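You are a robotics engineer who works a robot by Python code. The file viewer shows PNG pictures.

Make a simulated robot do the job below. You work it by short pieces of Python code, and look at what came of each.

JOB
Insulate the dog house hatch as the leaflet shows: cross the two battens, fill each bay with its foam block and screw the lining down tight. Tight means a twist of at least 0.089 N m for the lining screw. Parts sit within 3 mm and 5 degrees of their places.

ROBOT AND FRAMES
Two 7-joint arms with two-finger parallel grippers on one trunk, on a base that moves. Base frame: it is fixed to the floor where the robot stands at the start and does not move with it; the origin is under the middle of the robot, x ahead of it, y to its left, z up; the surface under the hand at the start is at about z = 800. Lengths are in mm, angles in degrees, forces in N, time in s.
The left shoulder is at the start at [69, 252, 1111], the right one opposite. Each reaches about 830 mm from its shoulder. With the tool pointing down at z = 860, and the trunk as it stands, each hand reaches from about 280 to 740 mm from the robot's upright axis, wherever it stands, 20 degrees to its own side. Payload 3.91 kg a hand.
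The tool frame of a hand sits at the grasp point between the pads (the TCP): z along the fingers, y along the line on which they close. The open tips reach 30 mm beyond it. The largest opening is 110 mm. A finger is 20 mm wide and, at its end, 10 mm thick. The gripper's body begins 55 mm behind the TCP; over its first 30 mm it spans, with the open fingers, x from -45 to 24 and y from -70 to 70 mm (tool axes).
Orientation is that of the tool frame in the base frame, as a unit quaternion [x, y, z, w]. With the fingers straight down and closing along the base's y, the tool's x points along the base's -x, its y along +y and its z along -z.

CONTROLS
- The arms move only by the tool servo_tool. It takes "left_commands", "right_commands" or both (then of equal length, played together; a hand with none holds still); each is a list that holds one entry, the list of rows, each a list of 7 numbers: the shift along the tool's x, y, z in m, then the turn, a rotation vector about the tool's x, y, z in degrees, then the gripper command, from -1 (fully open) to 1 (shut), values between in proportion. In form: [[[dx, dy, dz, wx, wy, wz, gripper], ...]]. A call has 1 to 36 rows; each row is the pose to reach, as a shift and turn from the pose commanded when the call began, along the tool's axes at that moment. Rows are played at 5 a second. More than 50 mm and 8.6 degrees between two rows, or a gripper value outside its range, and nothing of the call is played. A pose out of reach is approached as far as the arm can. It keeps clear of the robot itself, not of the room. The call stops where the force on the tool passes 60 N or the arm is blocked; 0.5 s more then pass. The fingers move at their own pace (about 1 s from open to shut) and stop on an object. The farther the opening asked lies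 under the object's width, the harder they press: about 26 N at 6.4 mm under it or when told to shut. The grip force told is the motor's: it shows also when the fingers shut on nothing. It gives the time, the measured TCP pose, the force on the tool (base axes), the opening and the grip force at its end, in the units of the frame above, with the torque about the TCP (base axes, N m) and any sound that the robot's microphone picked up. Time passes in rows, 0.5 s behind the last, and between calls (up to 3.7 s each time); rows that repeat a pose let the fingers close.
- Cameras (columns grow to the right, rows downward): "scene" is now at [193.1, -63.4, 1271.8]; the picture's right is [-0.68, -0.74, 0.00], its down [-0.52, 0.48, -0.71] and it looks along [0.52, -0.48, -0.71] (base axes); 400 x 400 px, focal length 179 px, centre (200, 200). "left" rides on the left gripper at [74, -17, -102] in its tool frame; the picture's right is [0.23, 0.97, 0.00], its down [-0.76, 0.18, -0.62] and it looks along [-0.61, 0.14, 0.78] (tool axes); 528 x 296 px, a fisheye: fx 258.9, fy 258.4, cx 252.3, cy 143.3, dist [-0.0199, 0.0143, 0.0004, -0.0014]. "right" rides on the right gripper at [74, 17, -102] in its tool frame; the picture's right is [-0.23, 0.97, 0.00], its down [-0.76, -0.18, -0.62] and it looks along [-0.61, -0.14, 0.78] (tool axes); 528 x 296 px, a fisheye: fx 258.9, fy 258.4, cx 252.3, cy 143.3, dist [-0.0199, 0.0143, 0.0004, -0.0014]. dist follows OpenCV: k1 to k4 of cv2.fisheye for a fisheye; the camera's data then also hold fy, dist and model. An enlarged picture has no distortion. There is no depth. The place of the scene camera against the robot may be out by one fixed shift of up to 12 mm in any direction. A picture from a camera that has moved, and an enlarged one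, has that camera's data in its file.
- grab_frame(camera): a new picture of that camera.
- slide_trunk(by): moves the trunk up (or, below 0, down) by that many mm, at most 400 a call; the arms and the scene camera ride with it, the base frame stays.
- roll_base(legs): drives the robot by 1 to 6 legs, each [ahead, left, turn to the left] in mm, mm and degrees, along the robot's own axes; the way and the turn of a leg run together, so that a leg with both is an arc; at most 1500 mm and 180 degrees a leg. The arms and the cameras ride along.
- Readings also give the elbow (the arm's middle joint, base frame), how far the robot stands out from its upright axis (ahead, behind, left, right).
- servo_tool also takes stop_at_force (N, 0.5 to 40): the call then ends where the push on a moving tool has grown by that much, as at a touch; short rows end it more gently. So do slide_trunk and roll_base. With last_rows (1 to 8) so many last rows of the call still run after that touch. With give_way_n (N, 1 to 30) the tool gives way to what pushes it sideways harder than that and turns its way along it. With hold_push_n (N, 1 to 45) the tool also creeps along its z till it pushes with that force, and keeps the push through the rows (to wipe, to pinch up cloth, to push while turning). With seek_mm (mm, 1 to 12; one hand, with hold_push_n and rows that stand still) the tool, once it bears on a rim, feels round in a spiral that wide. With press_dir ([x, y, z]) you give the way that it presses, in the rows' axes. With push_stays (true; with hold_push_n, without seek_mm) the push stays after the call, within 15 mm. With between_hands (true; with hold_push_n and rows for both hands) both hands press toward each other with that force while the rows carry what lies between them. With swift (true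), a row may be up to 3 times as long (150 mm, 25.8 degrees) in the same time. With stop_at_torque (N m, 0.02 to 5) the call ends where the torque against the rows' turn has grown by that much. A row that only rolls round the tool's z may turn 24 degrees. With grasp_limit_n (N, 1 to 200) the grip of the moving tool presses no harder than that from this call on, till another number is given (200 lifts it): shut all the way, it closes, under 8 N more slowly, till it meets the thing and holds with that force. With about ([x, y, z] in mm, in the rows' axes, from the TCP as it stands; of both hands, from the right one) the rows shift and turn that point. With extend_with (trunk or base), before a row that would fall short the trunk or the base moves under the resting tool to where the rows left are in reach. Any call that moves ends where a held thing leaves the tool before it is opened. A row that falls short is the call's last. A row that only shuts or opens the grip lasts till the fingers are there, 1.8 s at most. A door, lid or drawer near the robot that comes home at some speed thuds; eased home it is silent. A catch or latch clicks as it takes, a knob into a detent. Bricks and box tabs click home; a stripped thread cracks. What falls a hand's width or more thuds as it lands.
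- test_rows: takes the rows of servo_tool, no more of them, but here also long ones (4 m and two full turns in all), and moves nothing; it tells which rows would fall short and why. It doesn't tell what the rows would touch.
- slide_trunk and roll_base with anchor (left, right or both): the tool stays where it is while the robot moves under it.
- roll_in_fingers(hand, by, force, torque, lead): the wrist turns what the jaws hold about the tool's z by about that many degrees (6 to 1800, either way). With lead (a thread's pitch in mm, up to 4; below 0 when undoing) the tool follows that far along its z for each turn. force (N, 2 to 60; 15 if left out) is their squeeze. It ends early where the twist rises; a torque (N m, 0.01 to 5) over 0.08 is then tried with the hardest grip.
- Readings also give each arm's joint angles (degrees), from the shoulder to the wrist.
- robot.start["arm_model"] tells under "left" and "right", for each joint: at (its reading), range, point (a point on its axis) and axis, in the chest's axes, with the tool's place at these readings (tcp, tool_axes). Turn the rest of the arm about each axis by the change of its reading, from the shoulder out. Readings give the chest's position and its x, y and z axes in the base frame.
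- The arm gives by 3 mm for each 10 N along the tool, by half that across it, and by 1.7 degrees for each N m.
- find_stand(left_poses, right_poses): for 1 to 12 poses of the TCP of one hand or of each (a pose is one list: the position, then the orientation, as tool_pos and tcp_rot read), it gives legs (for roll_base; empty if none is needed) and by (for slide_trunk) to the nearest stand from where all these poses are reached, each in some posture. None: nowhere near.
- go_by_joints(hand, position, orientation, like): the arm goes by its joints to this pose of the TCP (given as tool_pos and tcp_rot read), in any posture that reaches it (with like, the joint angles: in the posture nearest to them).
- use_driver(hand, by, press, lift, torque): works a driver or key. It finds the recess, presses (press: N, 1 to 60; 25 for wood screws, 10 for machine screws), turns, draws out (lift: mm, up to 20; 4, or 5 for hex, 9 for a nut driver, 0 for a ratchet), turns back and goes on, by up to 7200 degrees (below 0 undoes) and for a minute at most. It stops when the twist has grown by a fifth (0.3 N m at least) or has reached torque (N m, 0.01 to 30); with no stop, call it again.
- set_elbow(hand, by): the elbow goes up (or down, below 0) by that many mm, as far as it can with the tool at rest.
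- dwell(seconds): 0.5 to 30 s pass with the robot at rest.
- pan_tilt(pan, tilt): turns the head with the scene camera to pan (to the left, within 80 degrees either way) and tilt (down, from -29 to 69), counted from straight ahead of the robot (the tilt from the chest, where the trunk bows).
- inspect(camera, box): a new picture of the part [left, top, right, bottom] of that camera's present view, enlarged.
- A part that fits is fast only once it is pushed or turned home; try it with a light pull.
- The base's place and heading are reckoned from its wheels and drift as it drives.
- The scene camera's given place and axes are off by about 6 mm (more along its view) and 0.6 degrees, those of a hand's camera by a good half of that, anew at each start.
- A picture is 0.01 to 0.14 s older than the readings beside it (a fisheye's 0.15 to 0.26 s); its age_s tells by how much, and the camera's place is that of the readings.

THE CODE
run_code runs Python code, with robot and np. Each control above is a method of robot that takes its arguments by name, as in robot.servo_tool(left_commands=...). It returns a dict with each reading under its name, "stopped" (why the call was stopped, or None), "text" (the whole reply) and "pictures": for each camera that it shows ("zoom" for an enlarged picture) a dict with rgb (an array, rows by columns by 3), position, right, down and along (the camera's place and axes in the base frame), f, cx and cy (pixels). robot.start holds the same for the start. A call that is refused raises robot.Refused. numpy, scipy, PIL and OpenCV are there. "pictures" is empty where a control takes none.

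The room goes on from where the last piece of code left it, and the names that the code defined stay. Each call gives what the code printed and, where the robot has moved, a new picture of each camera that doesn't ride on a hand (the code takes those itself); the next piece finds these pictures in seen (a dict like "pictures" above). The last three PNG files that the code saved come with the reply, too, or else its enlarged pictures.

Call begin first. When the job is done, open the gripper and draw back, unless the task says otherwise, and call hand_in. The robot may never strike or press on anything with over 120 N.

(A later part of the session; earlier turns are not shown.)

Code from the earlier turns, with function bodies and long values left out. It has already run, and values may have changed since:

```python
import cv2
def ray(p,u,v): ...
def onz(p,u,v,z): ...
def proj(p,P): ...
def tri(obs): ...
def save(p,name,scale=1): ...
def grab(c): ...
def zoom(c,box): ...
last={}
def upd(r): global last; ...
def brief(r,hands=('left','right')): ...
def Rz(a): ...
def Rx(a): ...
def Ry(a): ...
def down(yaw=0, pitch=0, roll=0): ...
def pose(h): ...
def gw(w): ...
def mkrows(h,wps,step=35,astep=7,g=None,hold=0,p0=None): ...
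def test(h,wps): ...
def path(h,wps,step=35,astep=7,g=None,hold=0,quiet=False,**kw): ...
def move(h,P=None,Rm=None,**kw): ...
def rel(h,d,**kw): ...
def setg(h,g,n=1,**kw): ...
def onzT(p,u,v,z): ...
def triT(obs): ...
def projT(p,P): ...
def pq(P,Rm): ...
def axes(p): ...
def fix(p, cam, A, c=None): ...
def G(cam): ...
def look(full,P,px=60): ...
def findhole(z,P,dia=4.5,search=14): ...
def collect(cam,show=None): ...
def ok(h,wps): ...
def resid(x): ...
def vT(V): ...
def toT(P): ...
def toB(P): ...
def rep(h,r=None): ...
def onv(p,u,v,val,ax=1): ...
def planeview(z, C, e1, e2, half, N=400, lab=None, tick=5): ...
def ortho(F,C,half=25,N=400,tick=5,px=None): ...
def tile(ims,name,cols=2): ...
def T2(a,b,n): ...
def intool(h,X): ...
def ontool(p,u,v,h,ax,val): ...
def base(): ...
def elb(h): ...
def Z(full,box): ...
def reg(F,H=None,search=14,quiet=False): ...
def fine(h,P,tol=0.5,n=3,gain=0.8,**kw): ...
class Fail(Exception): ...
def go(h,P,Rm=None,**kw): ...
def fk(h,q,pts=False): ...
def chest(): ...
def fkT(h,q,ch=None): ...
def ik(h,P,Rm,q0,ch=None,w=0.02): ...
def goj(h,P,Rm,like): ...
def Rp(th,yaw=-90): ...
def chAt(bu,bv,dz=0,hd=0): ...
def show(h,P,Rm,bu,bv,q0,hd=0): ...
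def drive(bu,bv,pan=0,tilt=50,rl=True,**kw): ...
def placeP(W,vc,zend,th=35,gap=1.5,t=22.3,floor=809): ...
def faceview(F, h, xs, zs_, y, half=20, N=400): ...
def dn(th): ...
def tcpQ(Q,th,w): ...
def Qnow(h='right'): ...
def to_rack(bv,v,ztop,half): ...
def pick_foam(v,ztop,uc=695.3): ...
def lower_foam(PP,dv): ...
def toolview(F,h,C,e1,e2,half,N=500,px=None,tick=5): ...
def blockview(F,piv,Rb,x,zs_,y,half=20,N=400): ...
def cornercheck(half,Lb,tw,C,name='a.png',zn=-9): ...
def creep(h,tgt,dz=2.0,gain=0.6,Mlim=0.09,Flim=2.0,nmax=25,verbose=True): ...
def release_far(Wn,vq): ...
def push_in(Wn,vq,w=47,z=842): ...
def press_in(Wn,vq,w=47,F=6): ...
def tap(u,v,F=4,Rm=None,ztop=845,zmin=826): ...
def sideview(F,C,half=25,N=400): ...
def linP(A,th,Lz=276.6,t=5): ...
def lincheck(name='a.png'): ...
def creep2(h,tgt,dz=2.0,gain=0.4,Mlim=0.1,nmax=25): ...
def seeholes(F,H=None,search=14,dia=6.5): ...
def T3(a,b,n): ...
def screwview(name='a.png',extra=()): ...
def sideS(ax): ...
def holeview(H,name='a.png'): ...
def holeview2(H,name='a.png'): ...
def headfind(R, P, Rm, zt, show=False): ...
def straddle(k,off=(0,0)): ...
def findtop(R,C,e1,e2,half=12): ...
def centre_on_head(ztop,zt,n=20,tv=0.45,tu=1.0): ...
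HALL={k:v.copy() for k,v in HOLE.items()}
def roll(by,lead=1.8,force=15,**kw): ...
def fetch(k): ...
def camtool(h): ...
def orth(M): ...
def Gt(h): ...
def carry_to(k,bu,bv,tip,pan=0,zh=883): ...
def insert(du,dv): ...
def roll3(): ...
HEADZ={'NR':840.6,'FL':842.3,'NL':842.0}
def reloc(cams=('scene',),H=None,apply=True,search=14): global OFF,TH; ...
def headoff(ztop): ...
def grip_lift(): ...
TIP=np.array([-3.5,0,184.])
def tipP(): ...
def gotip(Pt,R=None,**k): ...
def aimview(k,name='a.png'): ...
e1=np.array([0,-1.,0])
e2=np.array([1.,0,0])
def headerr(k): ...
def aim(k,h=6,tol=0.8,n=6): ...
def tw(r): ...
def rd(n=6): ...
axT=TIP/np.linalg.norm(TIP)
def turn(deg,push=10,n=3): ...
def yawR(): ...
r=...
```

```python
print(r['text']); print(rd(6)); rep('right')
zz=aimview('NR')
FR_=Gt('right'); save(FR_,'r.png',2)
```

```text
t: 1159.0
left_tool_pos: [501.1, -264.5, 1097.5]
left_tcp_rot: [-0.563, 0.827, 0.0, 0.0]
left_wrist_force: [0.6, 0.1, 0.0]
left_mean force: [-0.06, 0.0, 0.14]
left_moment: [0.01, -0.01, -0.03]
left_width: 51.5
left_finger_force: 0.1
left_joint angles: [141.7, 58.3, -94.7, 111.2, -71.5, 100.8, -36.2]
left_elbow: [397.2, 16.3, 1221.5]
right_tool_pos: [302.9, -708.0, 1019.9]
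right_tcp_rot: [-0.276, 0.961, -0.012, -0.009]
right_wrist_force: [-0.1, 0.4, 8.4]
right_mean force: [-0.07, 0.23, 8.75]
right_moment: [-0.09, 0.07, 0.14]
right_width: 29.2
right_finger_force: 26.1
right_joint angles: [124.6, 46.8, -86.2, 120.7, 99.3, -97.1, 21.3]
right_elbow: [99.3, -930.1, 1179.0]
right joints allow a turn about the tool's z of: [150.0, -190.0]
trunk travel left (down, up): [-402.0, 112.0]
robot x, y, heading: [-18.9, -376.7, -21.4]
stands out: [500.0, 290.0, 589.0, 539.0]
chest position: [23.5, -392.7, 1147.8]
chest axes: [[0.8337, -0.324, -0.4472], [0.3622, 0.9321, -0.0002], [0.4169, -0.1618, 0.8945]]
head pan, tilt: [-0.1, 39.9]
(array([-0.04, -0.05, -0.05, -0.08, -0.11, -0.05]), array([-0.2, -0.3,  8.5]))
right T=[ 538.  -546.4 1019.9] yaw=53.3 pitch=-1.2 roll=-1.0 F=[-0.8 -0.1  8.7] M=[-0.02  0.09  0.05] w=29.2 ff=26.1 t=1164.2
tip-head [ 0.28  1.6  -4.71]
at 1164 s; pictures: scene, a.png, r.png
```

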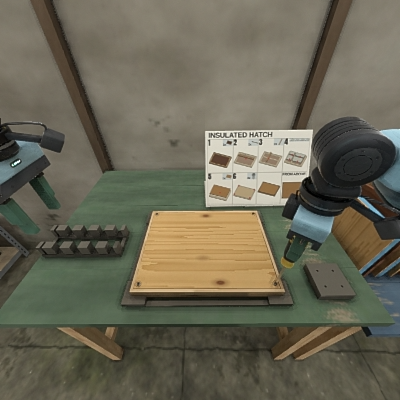

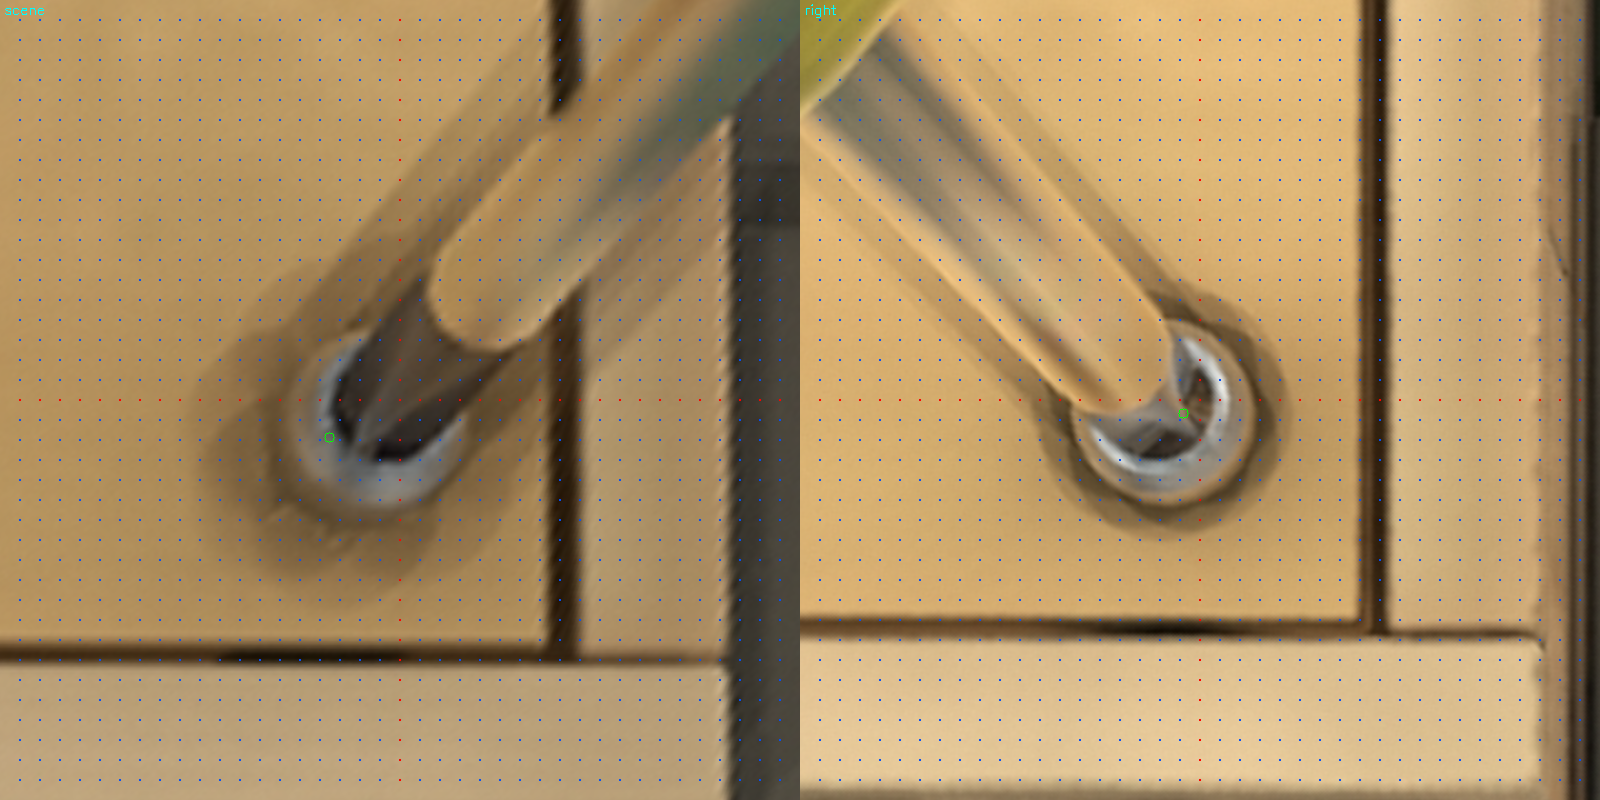

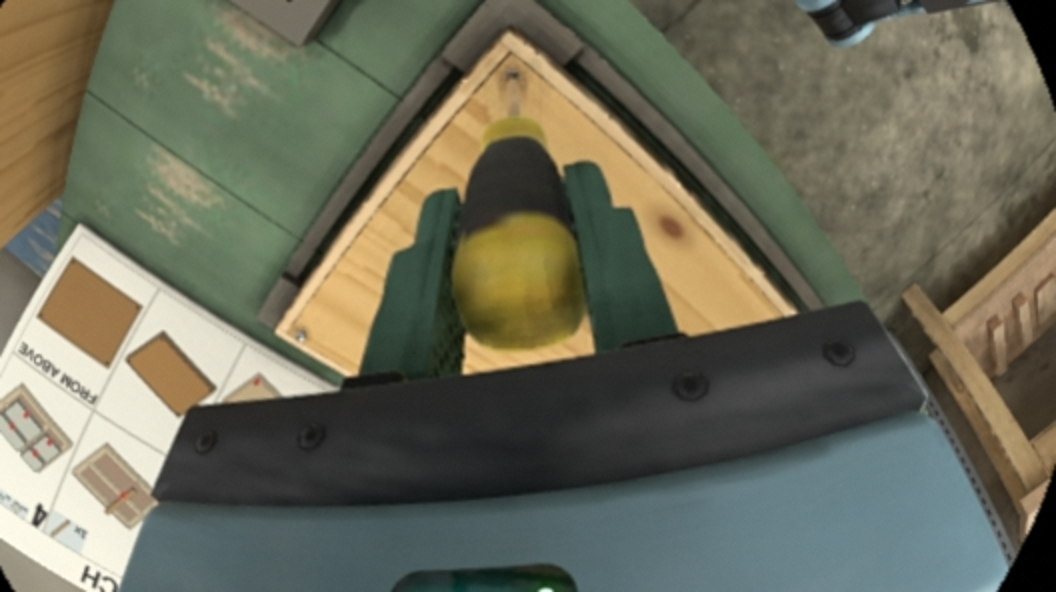

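```python
def liftout(h=25):
    rows=[[*(-axT*0.003*i),0,0,0,1] for i in (1,2,3)]+[[*(-axT*h/1000),0,0,0,1]]
    r=robot.servo_tool(right_commands=[rows]); upd(r); rep('right')
    t=tipP(); gotip([t[0],t[1],875],hold=0,quiet=True)
liftout()
def headpic(k):
    H=HALL[k]; C=np.array([H[0],H[1],HEADZ[k]])
    F=G('scene'); z=look(F,C,20); z2=look(Gt('right'),C,30)
    return [planeview(z,C,e1,e2,12,480,k+' scene',1),planeview(z2,C,e1,e2,12,480,k+' right',1)]
ims=headpic('NR')
H=HALL['FR']
gotip([H[0],H[1],880],hold=0,quiet=True)
gotip([H[0],H[1],HEADZ['FR']+14],hold=2,stop_at_force=5)
ims+=headpic('FR'); tile(ims,'b.png',2)
elb('right')
im=aim('FR')
zz=aimview('FR')
```

```text
right T=[ 535.9 -547.4 1040.7] yaw=53.2 pitch=-1.2 roll=-1.0 F=[-0.1 -0.2 -0.9] M=[-0.02 -0.02 -0.01] w=29.2 ff=25.8 t=1165.4
right T=[ 796.9 -548.3 1041.1] yaw=-0.0 pitch=0.1 roll=0.1 F=[ 0.   0.4 -0.9] M=[0.02 0.05 0.02] w=29.2 ff=26.6 t=1171.3
  * right joints allow a turn about the tool's z of: [140.0, -190.0]
right elbow [ 512. -650. 1190.] joints [126.5, 13.2, -94.3, 38.3, 97.6, -96.1, 25.7] chest [ 163. -356. 1147.]
FR head-tip [  1.4   -1.95 -15.11] score 0.68
FR head-tip [-0.73  1.25 -6.31] score 0.62
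FR head-tip [-0.88  0.8  -6.61] score 0.59
FR head-tip [-0.07  0.88 -6.21] score 0.53
FR head-tip [-0.02  0.31 -6.11] score 0.46
tip-head [0.99 0.46 6.11]
at 1175 s; pictures: scene, b.png, a.png
```

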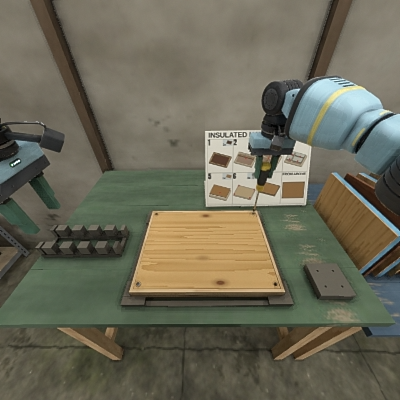

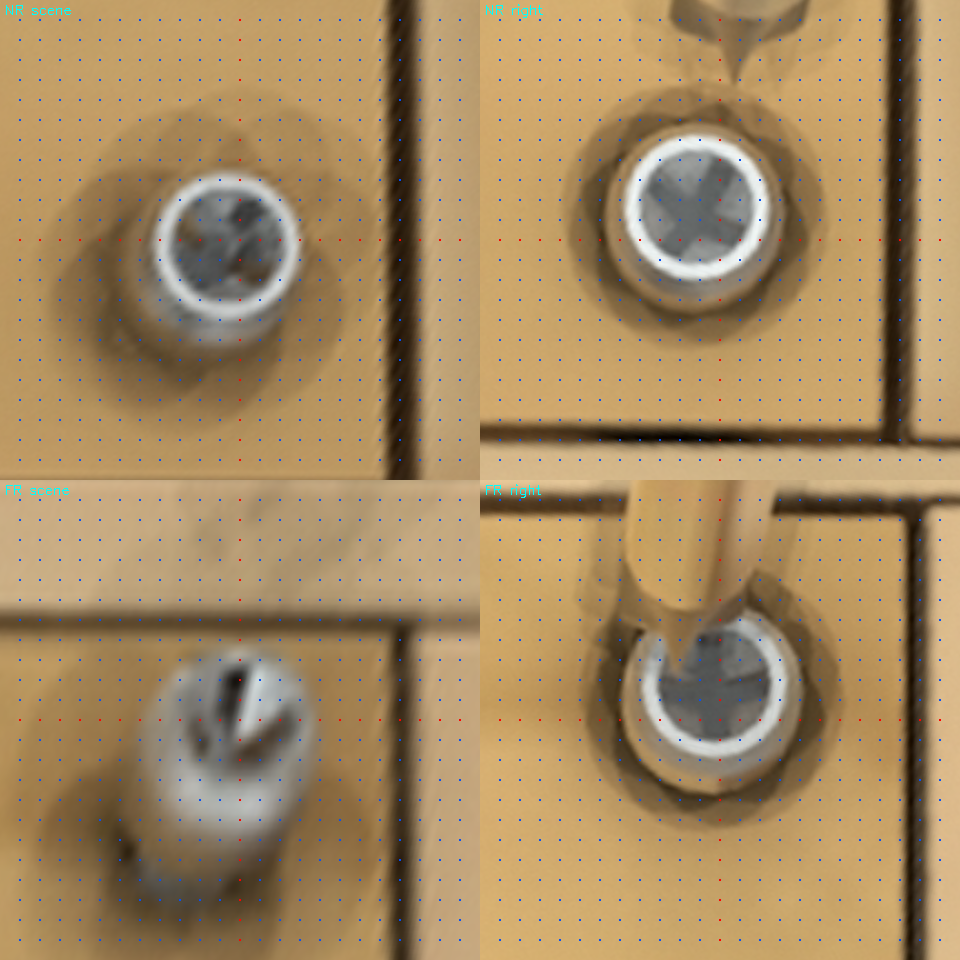

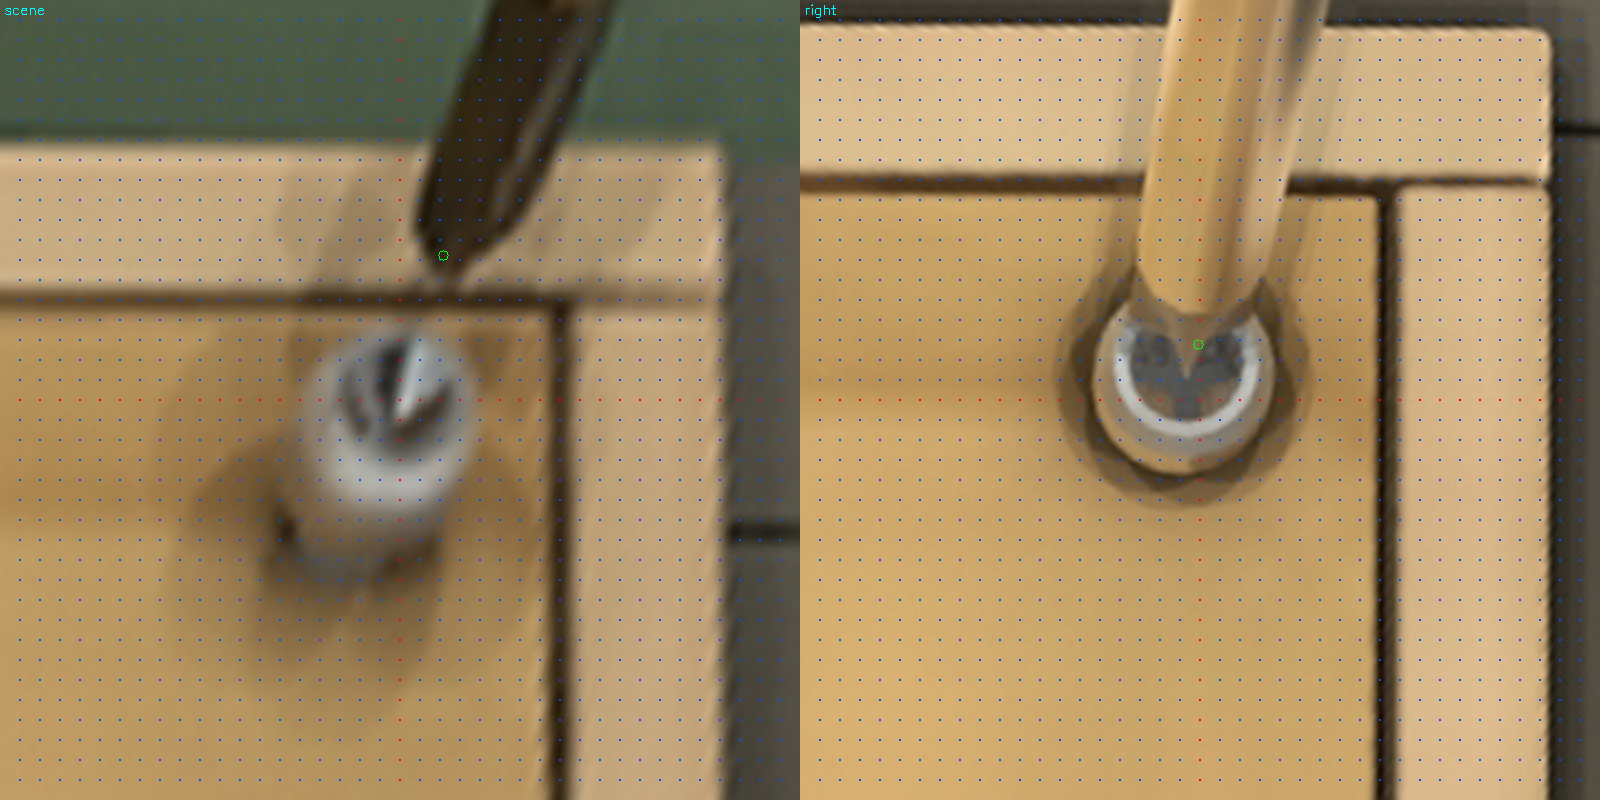

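```python
def drv(by=1080,torque=0.15,press=10):
    r=robot.use_driver(hand='right',by=by,press=press,lift=4,torque=torque); upd(r)
    print([l for l in r['text'].split('\n') if not l.startswith(('left_','right_','chest','head','stands','robot x','trunk'))])
    rep('right'); elb('right'); print('tip',tipP().round(1)); return r
r=drv()
zz=aimview('FR')
```

```text
['t: 1234.4', 'turned: 218.0', 'stopped: the twist has grown']
right T=[ 803.1 -550.6 1020.3] yaw=137.4 pitch=-1.0 roll=0.6 F=[-0.8  0.2  0.5] M=[-0.02  0.07 -0.02] w=29.2 ff=26.4 t=1234.4
right elbow [ 514. -642. 1150.] joints [115.7, 10.7, -66.3, 36.4, 69.0, -103.2, -113.9] chest [ 163. -356. 1151.]
tip [ 801.7 -551.8  836.3]
tip-head [ 0.68 -1.65 -5.72]
at 1234 s; pictures: scene, a.png
```

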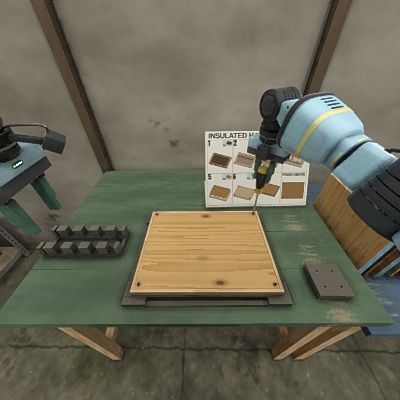

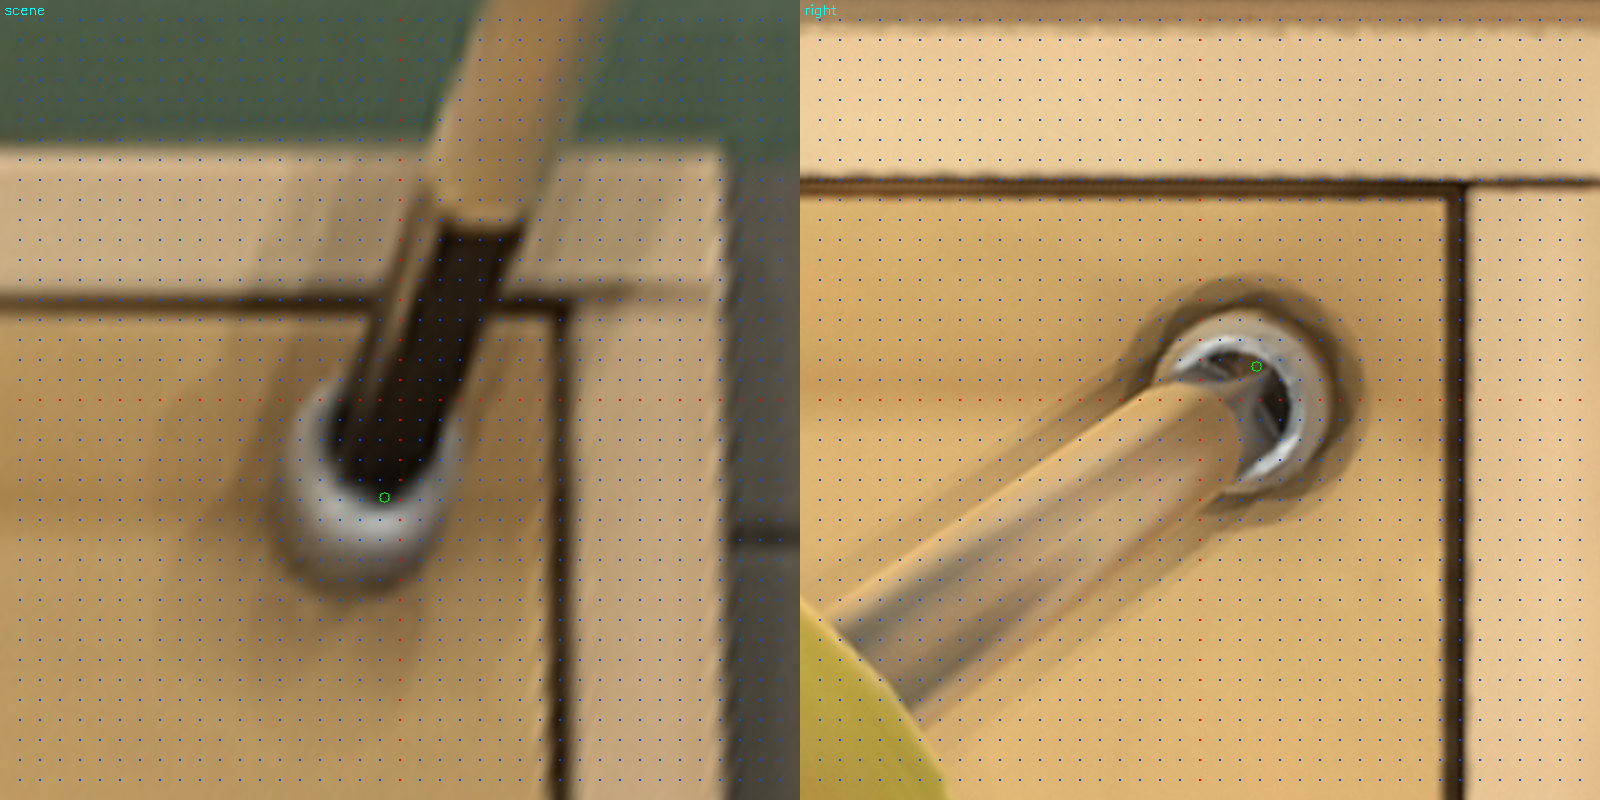

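```python
def extra(r):
    return [l for l in r['text'].split('\n') if not l.startswith(('t:','left','right','chest','head','stands','robot x','trunk'))]
def check(nmax=9,thr=0.12):
    r=robot.servo_tool(right_commands=[[[0,0,0,0,0,0,1]]*8],hold_push_n=10); upd(r)
    print('pressed',np.round(tw(r)[0],3),tw(r)[1].round(1),tipP().round(1))
    prev=0
    for i in range(nmax):
        r=turn(3,n=1); a,Fv=tw(r)
        print(i,'yaw',round(yawR(),1),'twist',round(-a,3),Fv.round(1),tipP().round(1),extra(r))
        if -a>thr and prev>thr: break
        prev=-a
check()
```

```text
pressed -0.03 [-0.8 -0.3  8.5] [ 801.8 -551.7  836.3]
0 yaw 134.0 twist 0.08 [-1.   0.   7.9] [ 803.2 -551.7  835.6] []
1 yaw 131.4 twist 0.141 [-0.8  0.6  8.6] [ 803.2 -551.8  835.6] []
2 yaw 128.7 twist 0.211 [-1.6 -0.2  7.6] [ 801.9 -550.6  836.7] []
at 1239 s; pictures: scene
```

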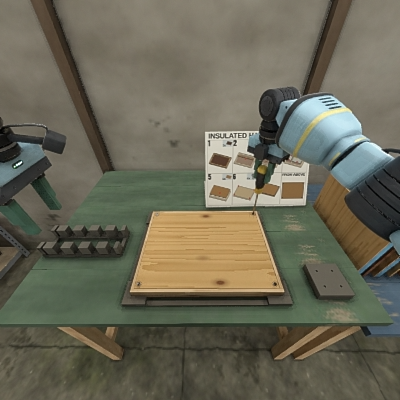

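```python
liftout()
HEADZ['FR']=840.6
ims=headpic('FR')
gotip([620,-520,920],hold=0,quiet=True)
r=robot.set_elbow(hand='right',by=100); upd(r); elb('right')
drive(130,-90,0,45)
print(base()); rep('right'); rep('left')
tile(ims,'b.png',2)
for k in ('NL','FL'):
    H=HALL[k]
    P=np.array([H[0],H[1],842+5+184.])
    print(k,[ (y,ok('right',[(P+[0,0,30],down(0)),(P,down(0)),(P,down(y/2)),(P,down(y))])) for y in (-90,120)])
```

```text
right T=[ 800.6 -550.8 1038.3] yaw=128.2 pitch=-0.8 roll=0.5 F=[-0.8  1.4 -8.7] M=[0.22 0.21 0.1 ] w=29.2 ff=26.1 t=1240.0
right elbow [ 470. -766. 1187.] joints [124.1, 33.8, -73.8, 97.1, 99.6, -109.1, 66.8] chest [ 162. -358. 1149.]
NL head 0.1 1.5 0.79; FL head 0.1 5.3 0.29; FR head 8.0 0.1 0.18; NR head -1.4 -8.0 0.07; dth 0 shift [0.1 3.4]
base (array([ 132. , -102.1]), np.float64(-0.13))
(array([ 132. , -102.1]), np.float64(-0.13))
right T=[ 624.1 -263.5 1106. ] yaw=-0.8 pitch=0.2 roll=0.3 F=[-0.4 -0.4 -0.9] M=[-0.06 -0.01  0.  ] w=32.8 ff=26.2 t=1252.0
left T=[ 573.7  191.1 1098.5] yaw=89.7 pitch=-0.1 roll=-0.1 F=[ 0.1  0.8 -0.4] M=[-0.    0.03 -0.01] w=51.5 ff=0.0 t=1252.0
NL [(-90, True), (120, True)]
FL [(-90, True), (120, True)]
at 1252 s; pictures: scene, b.png
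```

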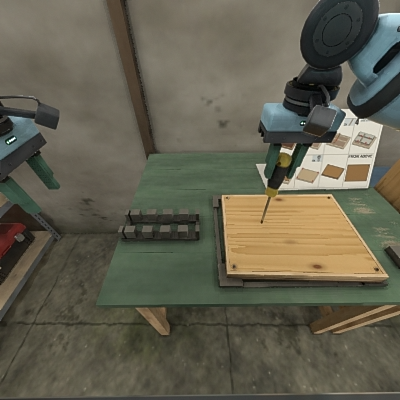

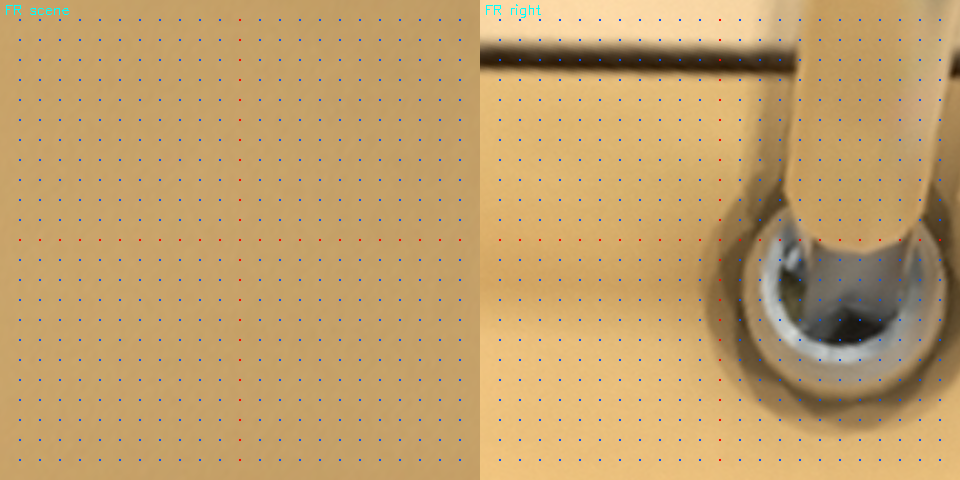

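```python
F=G('scene'); save(F,'s.png',2)
z=look(F,np.array([670,-370,830.]),110); save(z,'z.png',2)
FR_=Gt('right'); save(FR_,'r.png',2)
```

```text
at 1252 s; pictures: s.png, z.png, r.png
```

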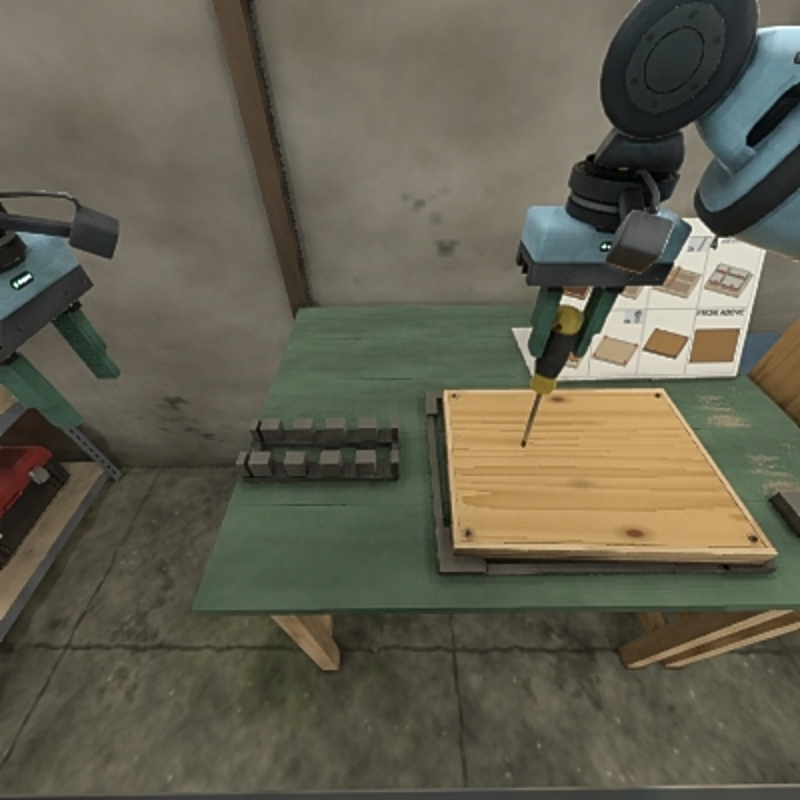

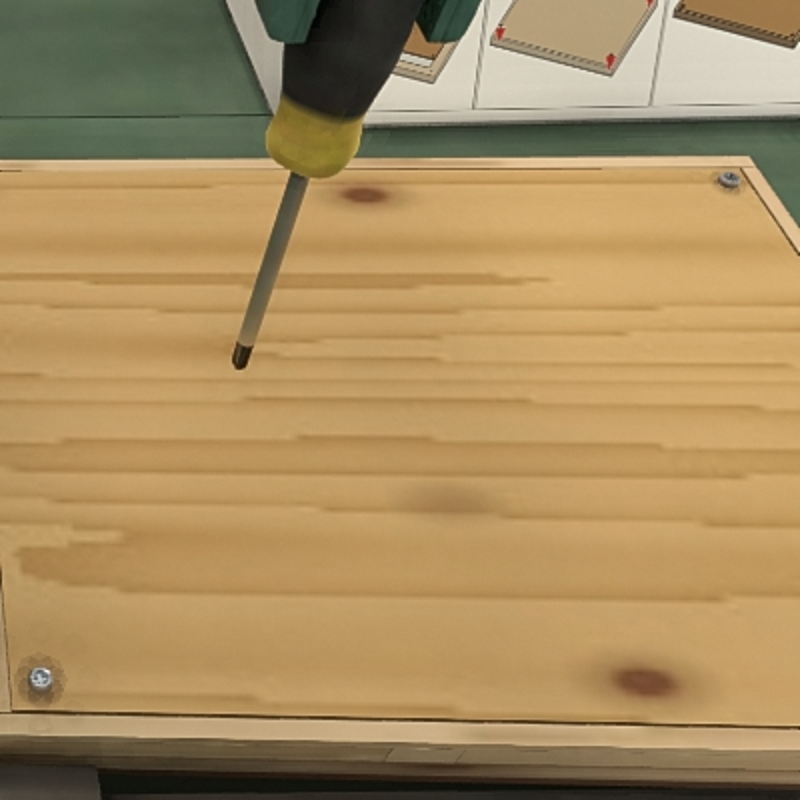

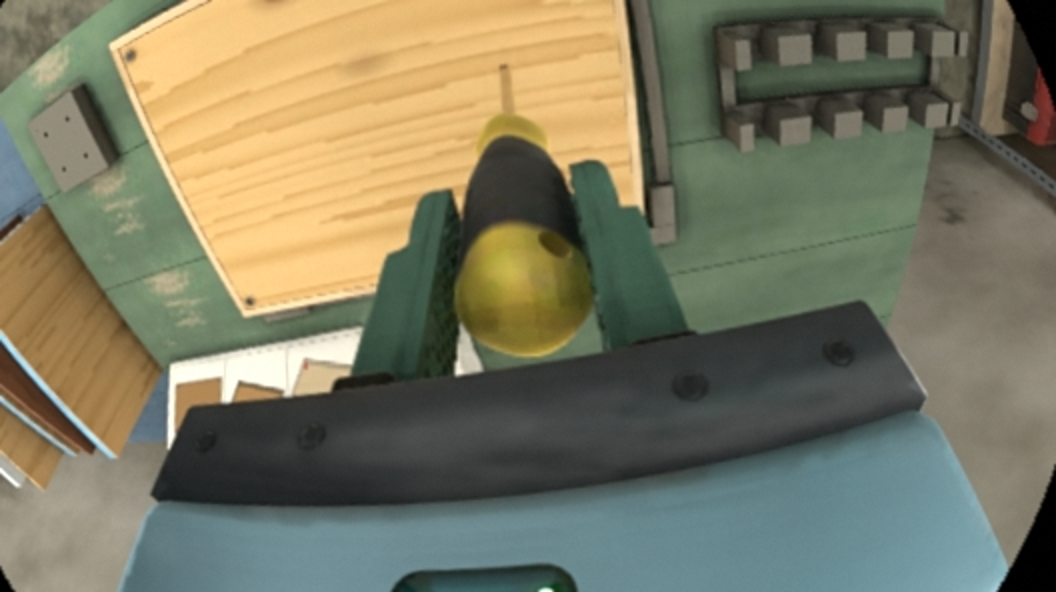

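```python
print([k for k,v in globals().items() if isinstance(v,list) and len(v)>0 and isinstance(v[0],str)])
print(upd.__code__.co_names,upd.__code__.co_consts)
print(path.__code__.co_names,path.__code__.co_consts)
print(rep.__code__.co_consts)
F=G('scene')
ims=[]
for k in ('FL','FR','NL','NR'):
    z=look(F,HALL[k]-[0,0,10],45); ims.append(cv2.resize(z['rgb'],(600,600),interpolation=cv2.INTER_CUBIC))
tile(ims,'a.png',2)
```

```text
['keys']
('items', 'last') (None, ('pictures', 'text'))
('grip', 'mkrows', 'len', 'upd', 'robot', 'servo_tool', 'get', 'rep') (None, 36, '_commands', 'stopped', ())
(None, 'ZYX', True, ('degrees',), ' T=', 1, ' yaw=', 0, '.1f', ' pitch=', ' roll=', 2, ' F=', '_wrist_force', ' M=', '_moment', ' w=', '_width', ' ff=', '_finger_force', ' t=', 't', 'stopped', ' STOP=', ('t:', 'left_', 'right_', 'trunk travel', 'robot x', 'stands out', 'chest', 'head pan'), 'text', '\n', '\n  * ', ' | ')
at 1252 s; pictures: a.png
```

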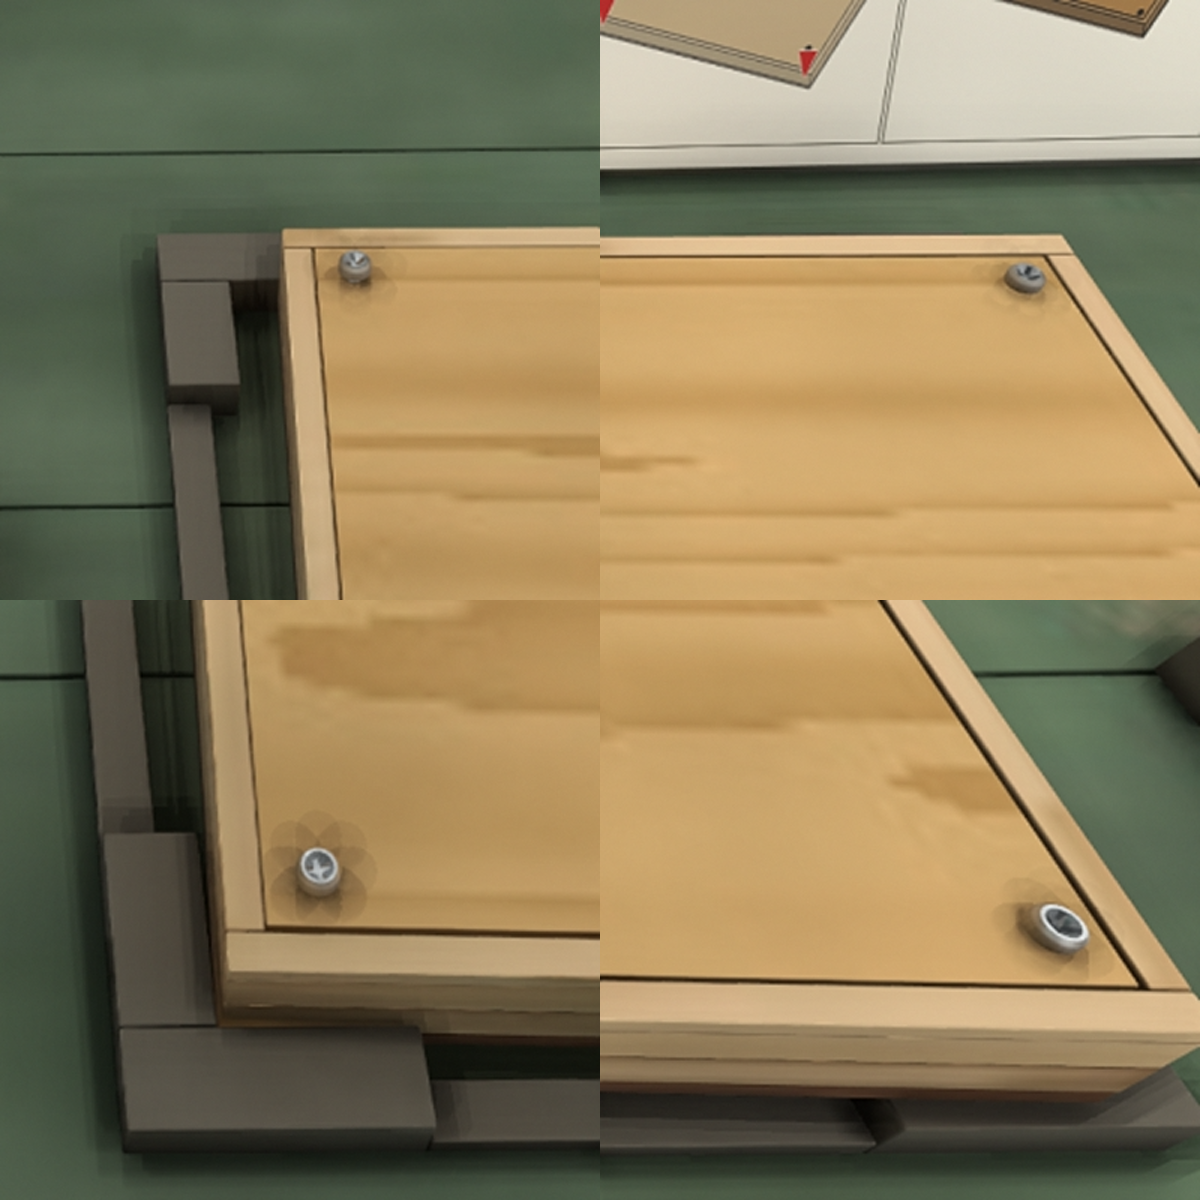

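```python
_upd0=upd
SND=[]
def upd(r):
    out=_upd0(r)
    try:
        for l in r['text'].split('\n'):
            if not l.startswith(('t:','left','right','chest','head','stands','robot x','trunk','turned','stopped')):
                SND.append((r.get('t'),l)); print('  >>',r.get('t'),l[:200])
    except Exception as e: pass
    return out
b=base()[0]; OFF=np.array([b[0]-116.6,b[1]+357.3,0])
RRh=Rx(45)@down(0)
PRh=np.array([600,-336,1035.])+OFF
go('left',np.array([575,-20,1110])+OFF,down(90),g=gw(56),hold=0,quiet=True)
go('right',PRh,RRh,hold=2)
RLh=Rx(-45)@down(90)
go('left',PRh+47*RRh[:,2]-RLh[:,2]*(15+80),RLh,hold=2)
PRm,RRm=pose('right')
F=G('scene'); z=look(F,PRm+80*RRm[:,2],100)
im4=planeview(z,PRm+RRm@np.array([0,0,80.]),RRm[:,1],-RRm[:,2],120,720,'scene yR,-zR',10)
FL_=Gt('left'); z=look(FL_,PRm+80*RRm[:,2],200)
im5=planeview(z,PRm+RRm@np.array([0,0,80.]),RRm[:,0],-RRm[:,2],120,720,'left xR,-zR',10)
tile([im4,im5],'a.png',2)
FR_=Gt('right'); Cb=PRm+RRm@np.array([0,0,-13.]); z2=look(FR_,Cb,100)
im2=planeview(z2,Cb,RRm[:,1],-RRm[:,0],30,600,'right yR,-xR z=-13',5)
tp=PRm+RRm@np.array([0,0,184.]); z2=look(FR_,tp,40)
im3=planeview(z2,tp,RRm[:,1],-RRm[:,0],15,600,'right yR,-xR z=184',1)
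tile([im2,im3],'b.png',2)
```

```text
right T=[ 618.4  -80.7 1038.7] yaw=-0.2 pitch=-0.4 roll=44.8 F=[-0.4 -0.1 -0.1] M=[-0.05 -0.04  0.  ] w=32.8 ff=26.5 t=1258.9
  * right joints allow a turn about the tool's z of: [80.0, -260.0]
left T=[ 616.5   22.7 1067.8] yaw=90.0 pitch=-44.9 roll=0.0 F=[ 0.1 -0.4  1. ] M=[-0.03 -0.06  0.  ] w=55.7 ff=0.0 t=1261.7
  * left joints allow a turn about the tool's z of: [100.0, -240.0]
at 1262 s; pictures: scene, a.png, b.png
```

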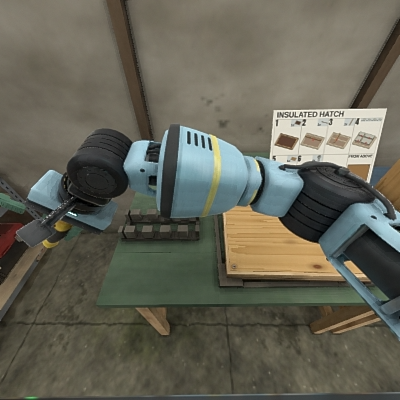

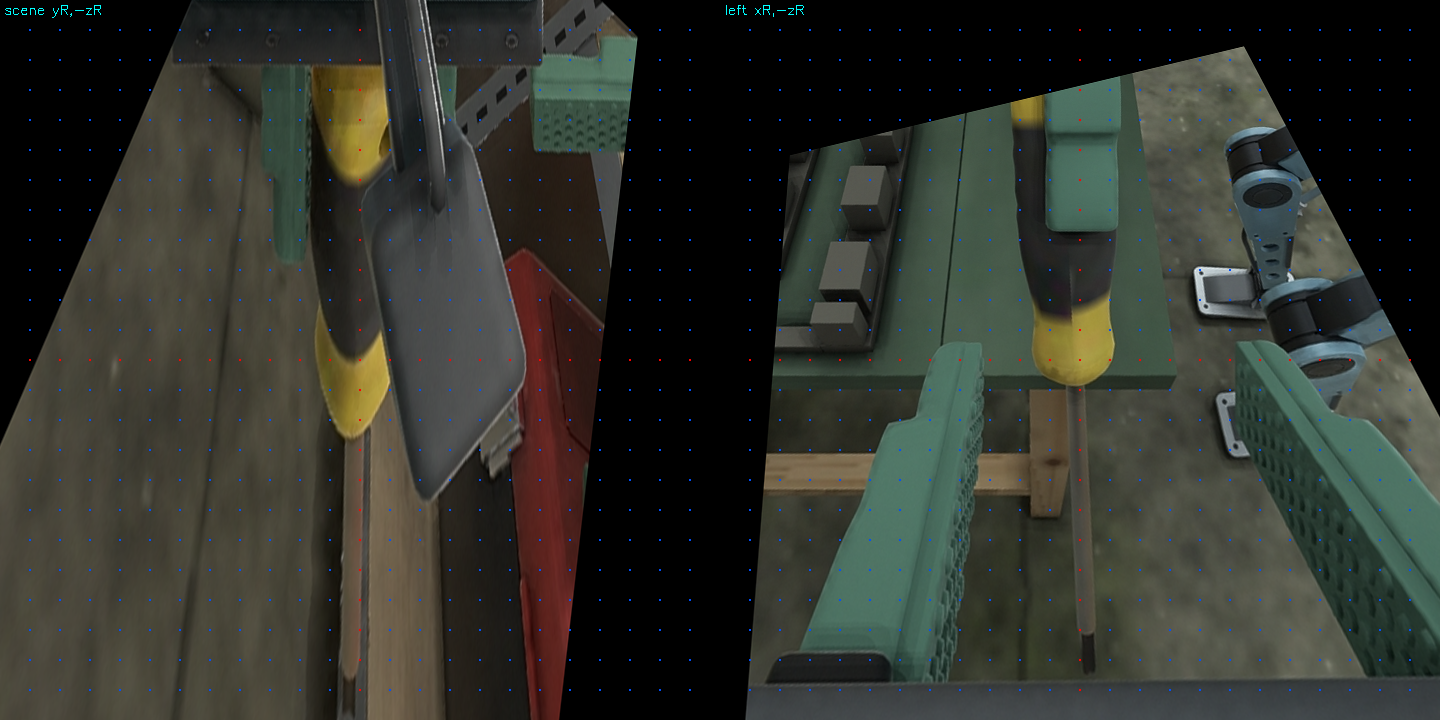

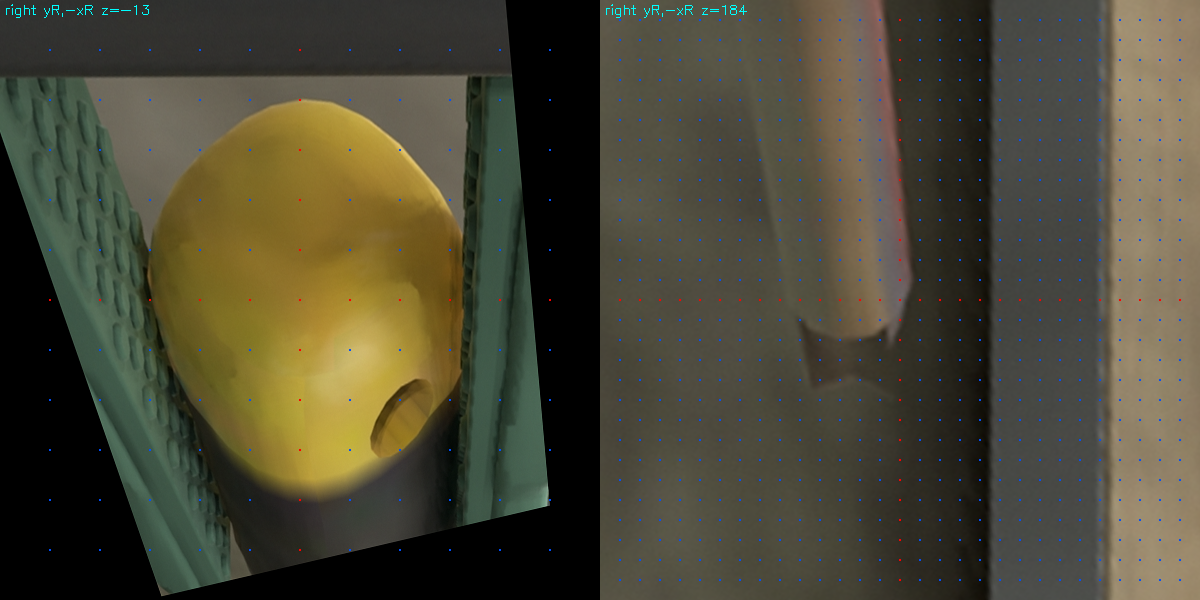

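```python
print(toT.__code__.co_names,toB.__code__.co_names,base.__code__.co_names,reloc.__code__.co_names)
print(b,base())
import types
used=set()
for k,f in list(globals().items()):
    if isinstance(f,types.FunctionType) and f.__globals__ is globals():
        used|={n for n in f.__code__.co_names if n in globals() and not callable(globals()[n])}
print(sorted(used))
```

```text
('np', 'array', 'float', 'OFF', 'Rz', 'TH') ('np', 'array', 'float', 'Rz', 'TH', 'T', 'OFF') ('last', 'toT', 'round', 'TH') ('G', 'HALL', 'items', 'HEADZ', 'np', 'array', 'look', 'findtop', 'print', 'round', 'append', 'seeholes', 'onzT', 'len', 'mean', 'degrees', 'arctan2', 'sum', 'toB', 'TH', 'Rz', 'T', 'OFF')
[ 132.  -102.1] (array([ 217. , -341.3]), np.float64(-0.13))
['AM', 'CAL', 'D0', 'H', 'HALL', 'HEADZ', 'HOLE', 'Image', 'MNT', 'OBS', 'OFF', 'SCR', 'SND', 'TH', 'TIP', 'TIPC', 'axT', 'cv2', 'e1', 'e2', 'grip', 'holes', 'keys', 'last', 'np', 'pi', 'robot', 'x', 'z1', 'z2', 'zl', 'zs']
at 1262 s; pictures: none, as the robot has not moved
```

```python
def bxy():
    return toT(np.array([last['robot x, y, heading'][0],last['robot x, y, heading'][1],0.]))[:2]
for it in range(2):
    b0=bxy(); J=np.zeros((2,2)); O0=OFF.copy()
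    for i in range(2):
        OFF=O0.copy(); OFF[i]+=1; J[:,i]=bxy()-b0
    OFF=O0.copy(); OFF[:2]+=np.linalg.solve(J,np.array([132,-102.1])-b0)
print(OFF,base()); rep('right'); rep('left')
F=G('scene')
z=look(F,HALL['NL'],30); print(findtop(z,np.array([540,-188.8,842.]),e1,e2)[:3])
save(F,'s.png',2)
```

```text
[6.03 1.52 0.  ] (array([ 132. , -102.1]), np.float64(-0.13))
right T=[ 532.7  158.2 1037. ] yaw=-0.3 pitch=-0.4 roll=45.2 F=[-0.7 -0.8 -0.6] M=[-0.02 -0.02 -0.02] w=32.8 ff=26.3 t=1261.7
left T=[ 531.5  261.9 1067.8] yaw=90.0 pitch=-44.9 roll=0.0 F=[ 0.1 -0.4  1. ] M=[-0.03 -0.06  0.  ] w=55.7 ff=0.0 t=1261.7
(np.float64(-1.525), np.float64(1.975), 0.0018741576932370663)
at 1262 s; pictures: s.png
```

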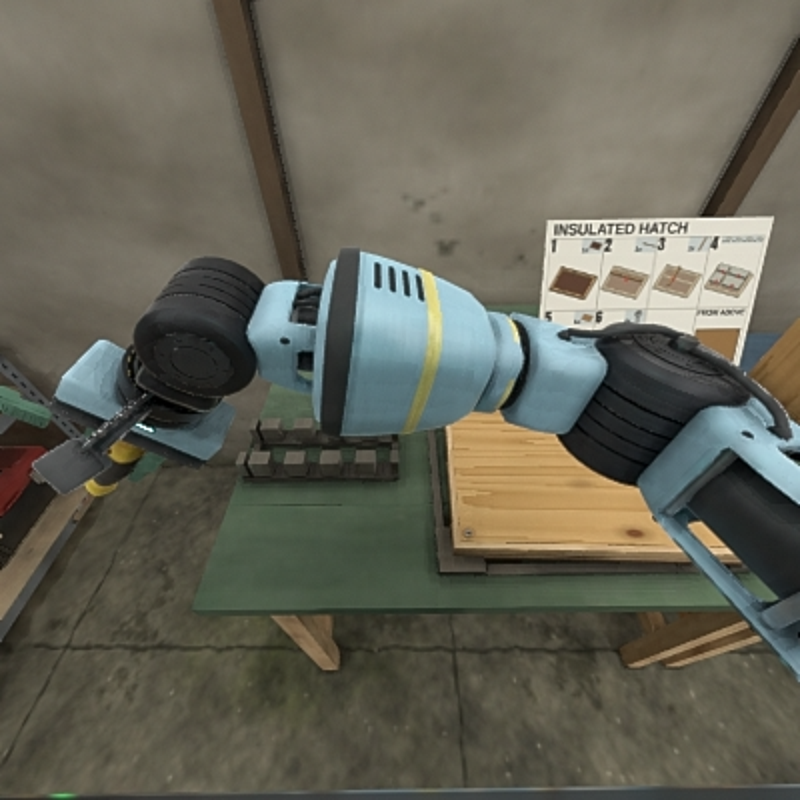

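```python
from scipy.spatial.transform import Rotation as _Rot
def align(a,b):
    a=np.array(a,float)/np.linalg.norm(a); b=np.array(b,float)/np.linalg.norm(b)
    v=np.cross(a,b); s=np.linalg.norm(v)
    return np.eye(3) if s<1e-9 else _Rot.from_rotvec(v/s*np.arctan2(s,a@b)).as_matrix()
dL=np.array([-0.997,0,0.078]); dL/=np.linalg.norm(dL)
nL=np.array([0,np.sin(np.radians(12)),-np.cos(np.radians(12))]); nL-=dL*(nL@dL); nL/=np.linalg.norm(nL)
R_LD=np.column_stack([np.cross(nL,dL),nL,dL]); P_LD=np.array([47,0,13.8])   # driver frame in left tool
def rightpose(PLh,RLh,p_RD,dir_RD,roll):
    R_RD=align([0,0,1],dir_RD)@Rz(roll)
    RD=RLh@R_LD; PD=PLh+RLh@P_LD
    Rr=RD@R_RD.T
    return PD-Rr@np.array(p_RD,float),Rr
PLh=np.array([615,-60,1010.]); RLh=Rx(-45)@down(90)
Pr,Rr=rightpose(PLh,RLh,[-3,-0.3,0],[0.033,-0.014,1],-45)
go('right',np.array([615,-140,1050.]),RRh,hold=0)
go('right',Pr,Rr,hold=2)
go('left',PLh-70*RLh[:,2],RLh,hold=2)
elb('right');elb('left')
F=G('scene'); print(findtop(F,np.array([540,-188.8,842.]),e1,e2)[:3])
Cc=PLh+RLh@np.array([-25,0,15.]); z=look(F,Cc,100)
im1=planeview(z,Cc,RLh[:,0],-RLh[:,2],130,720,'scene xL,-zL',10)
z=look(Gt('left'),Cc,200)
im2=planeview(z,Cc,RLh[:,1],RLh[:,0],130,720,'left yL,xL',10)
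tile([im1,im2],'a.png',2)
```

```text
right T=[ 615.7 -137.8 1049.2] yaw=0.2 pitch=0.1 roll=45.0 F=[ 0.4  0.3 -1.3] M=[-0.09  0.03  0.02] w=32.8 ff=26.0 t=1264.1
  * right joints allow a turn about the tool's z of: [110.0, -240.0]
right T=[ 612.5 -101.6 1036.2] yaw=-27.3 pitch=-18.8 roll=36.0 F=[-0.3 -0.6 -0.4] M=[-0.03  0.02 -0.01] w=32.8 ff=26.1 t=1265.8
  * right joints allow a turn about the tool's z of: [70.0, -270.0]
left T=[ 614.6  -11.5 1059.1] yaw=90.0 pitch=-44.8 roll=0.2 F=[-0.3 -0.2 -0.6] M=[-0.   -0.02  0.01] w=55.7 ff=0.1 t=1268.2
  * left joints allow a turn about the tool's z of: [140.0, -250.0]
right elbow [ 490. -502. 1104.] joints [107.5, 30.9, -72.1, 105.7, 95.6, -65.9, 105.7] chest [ 174. -101. 1151.]
left elbow [ 435.  375. 1176.] joints [124.8, 47.1, -91.8, 107.5, -57.8, 54.4, -37.2] chest [ 174. -101. 1151.]
(np.float64(1.725), np.float64(-0.025), 0.6000280380249023)
at 1268 s; pictures: scene, a.png
```

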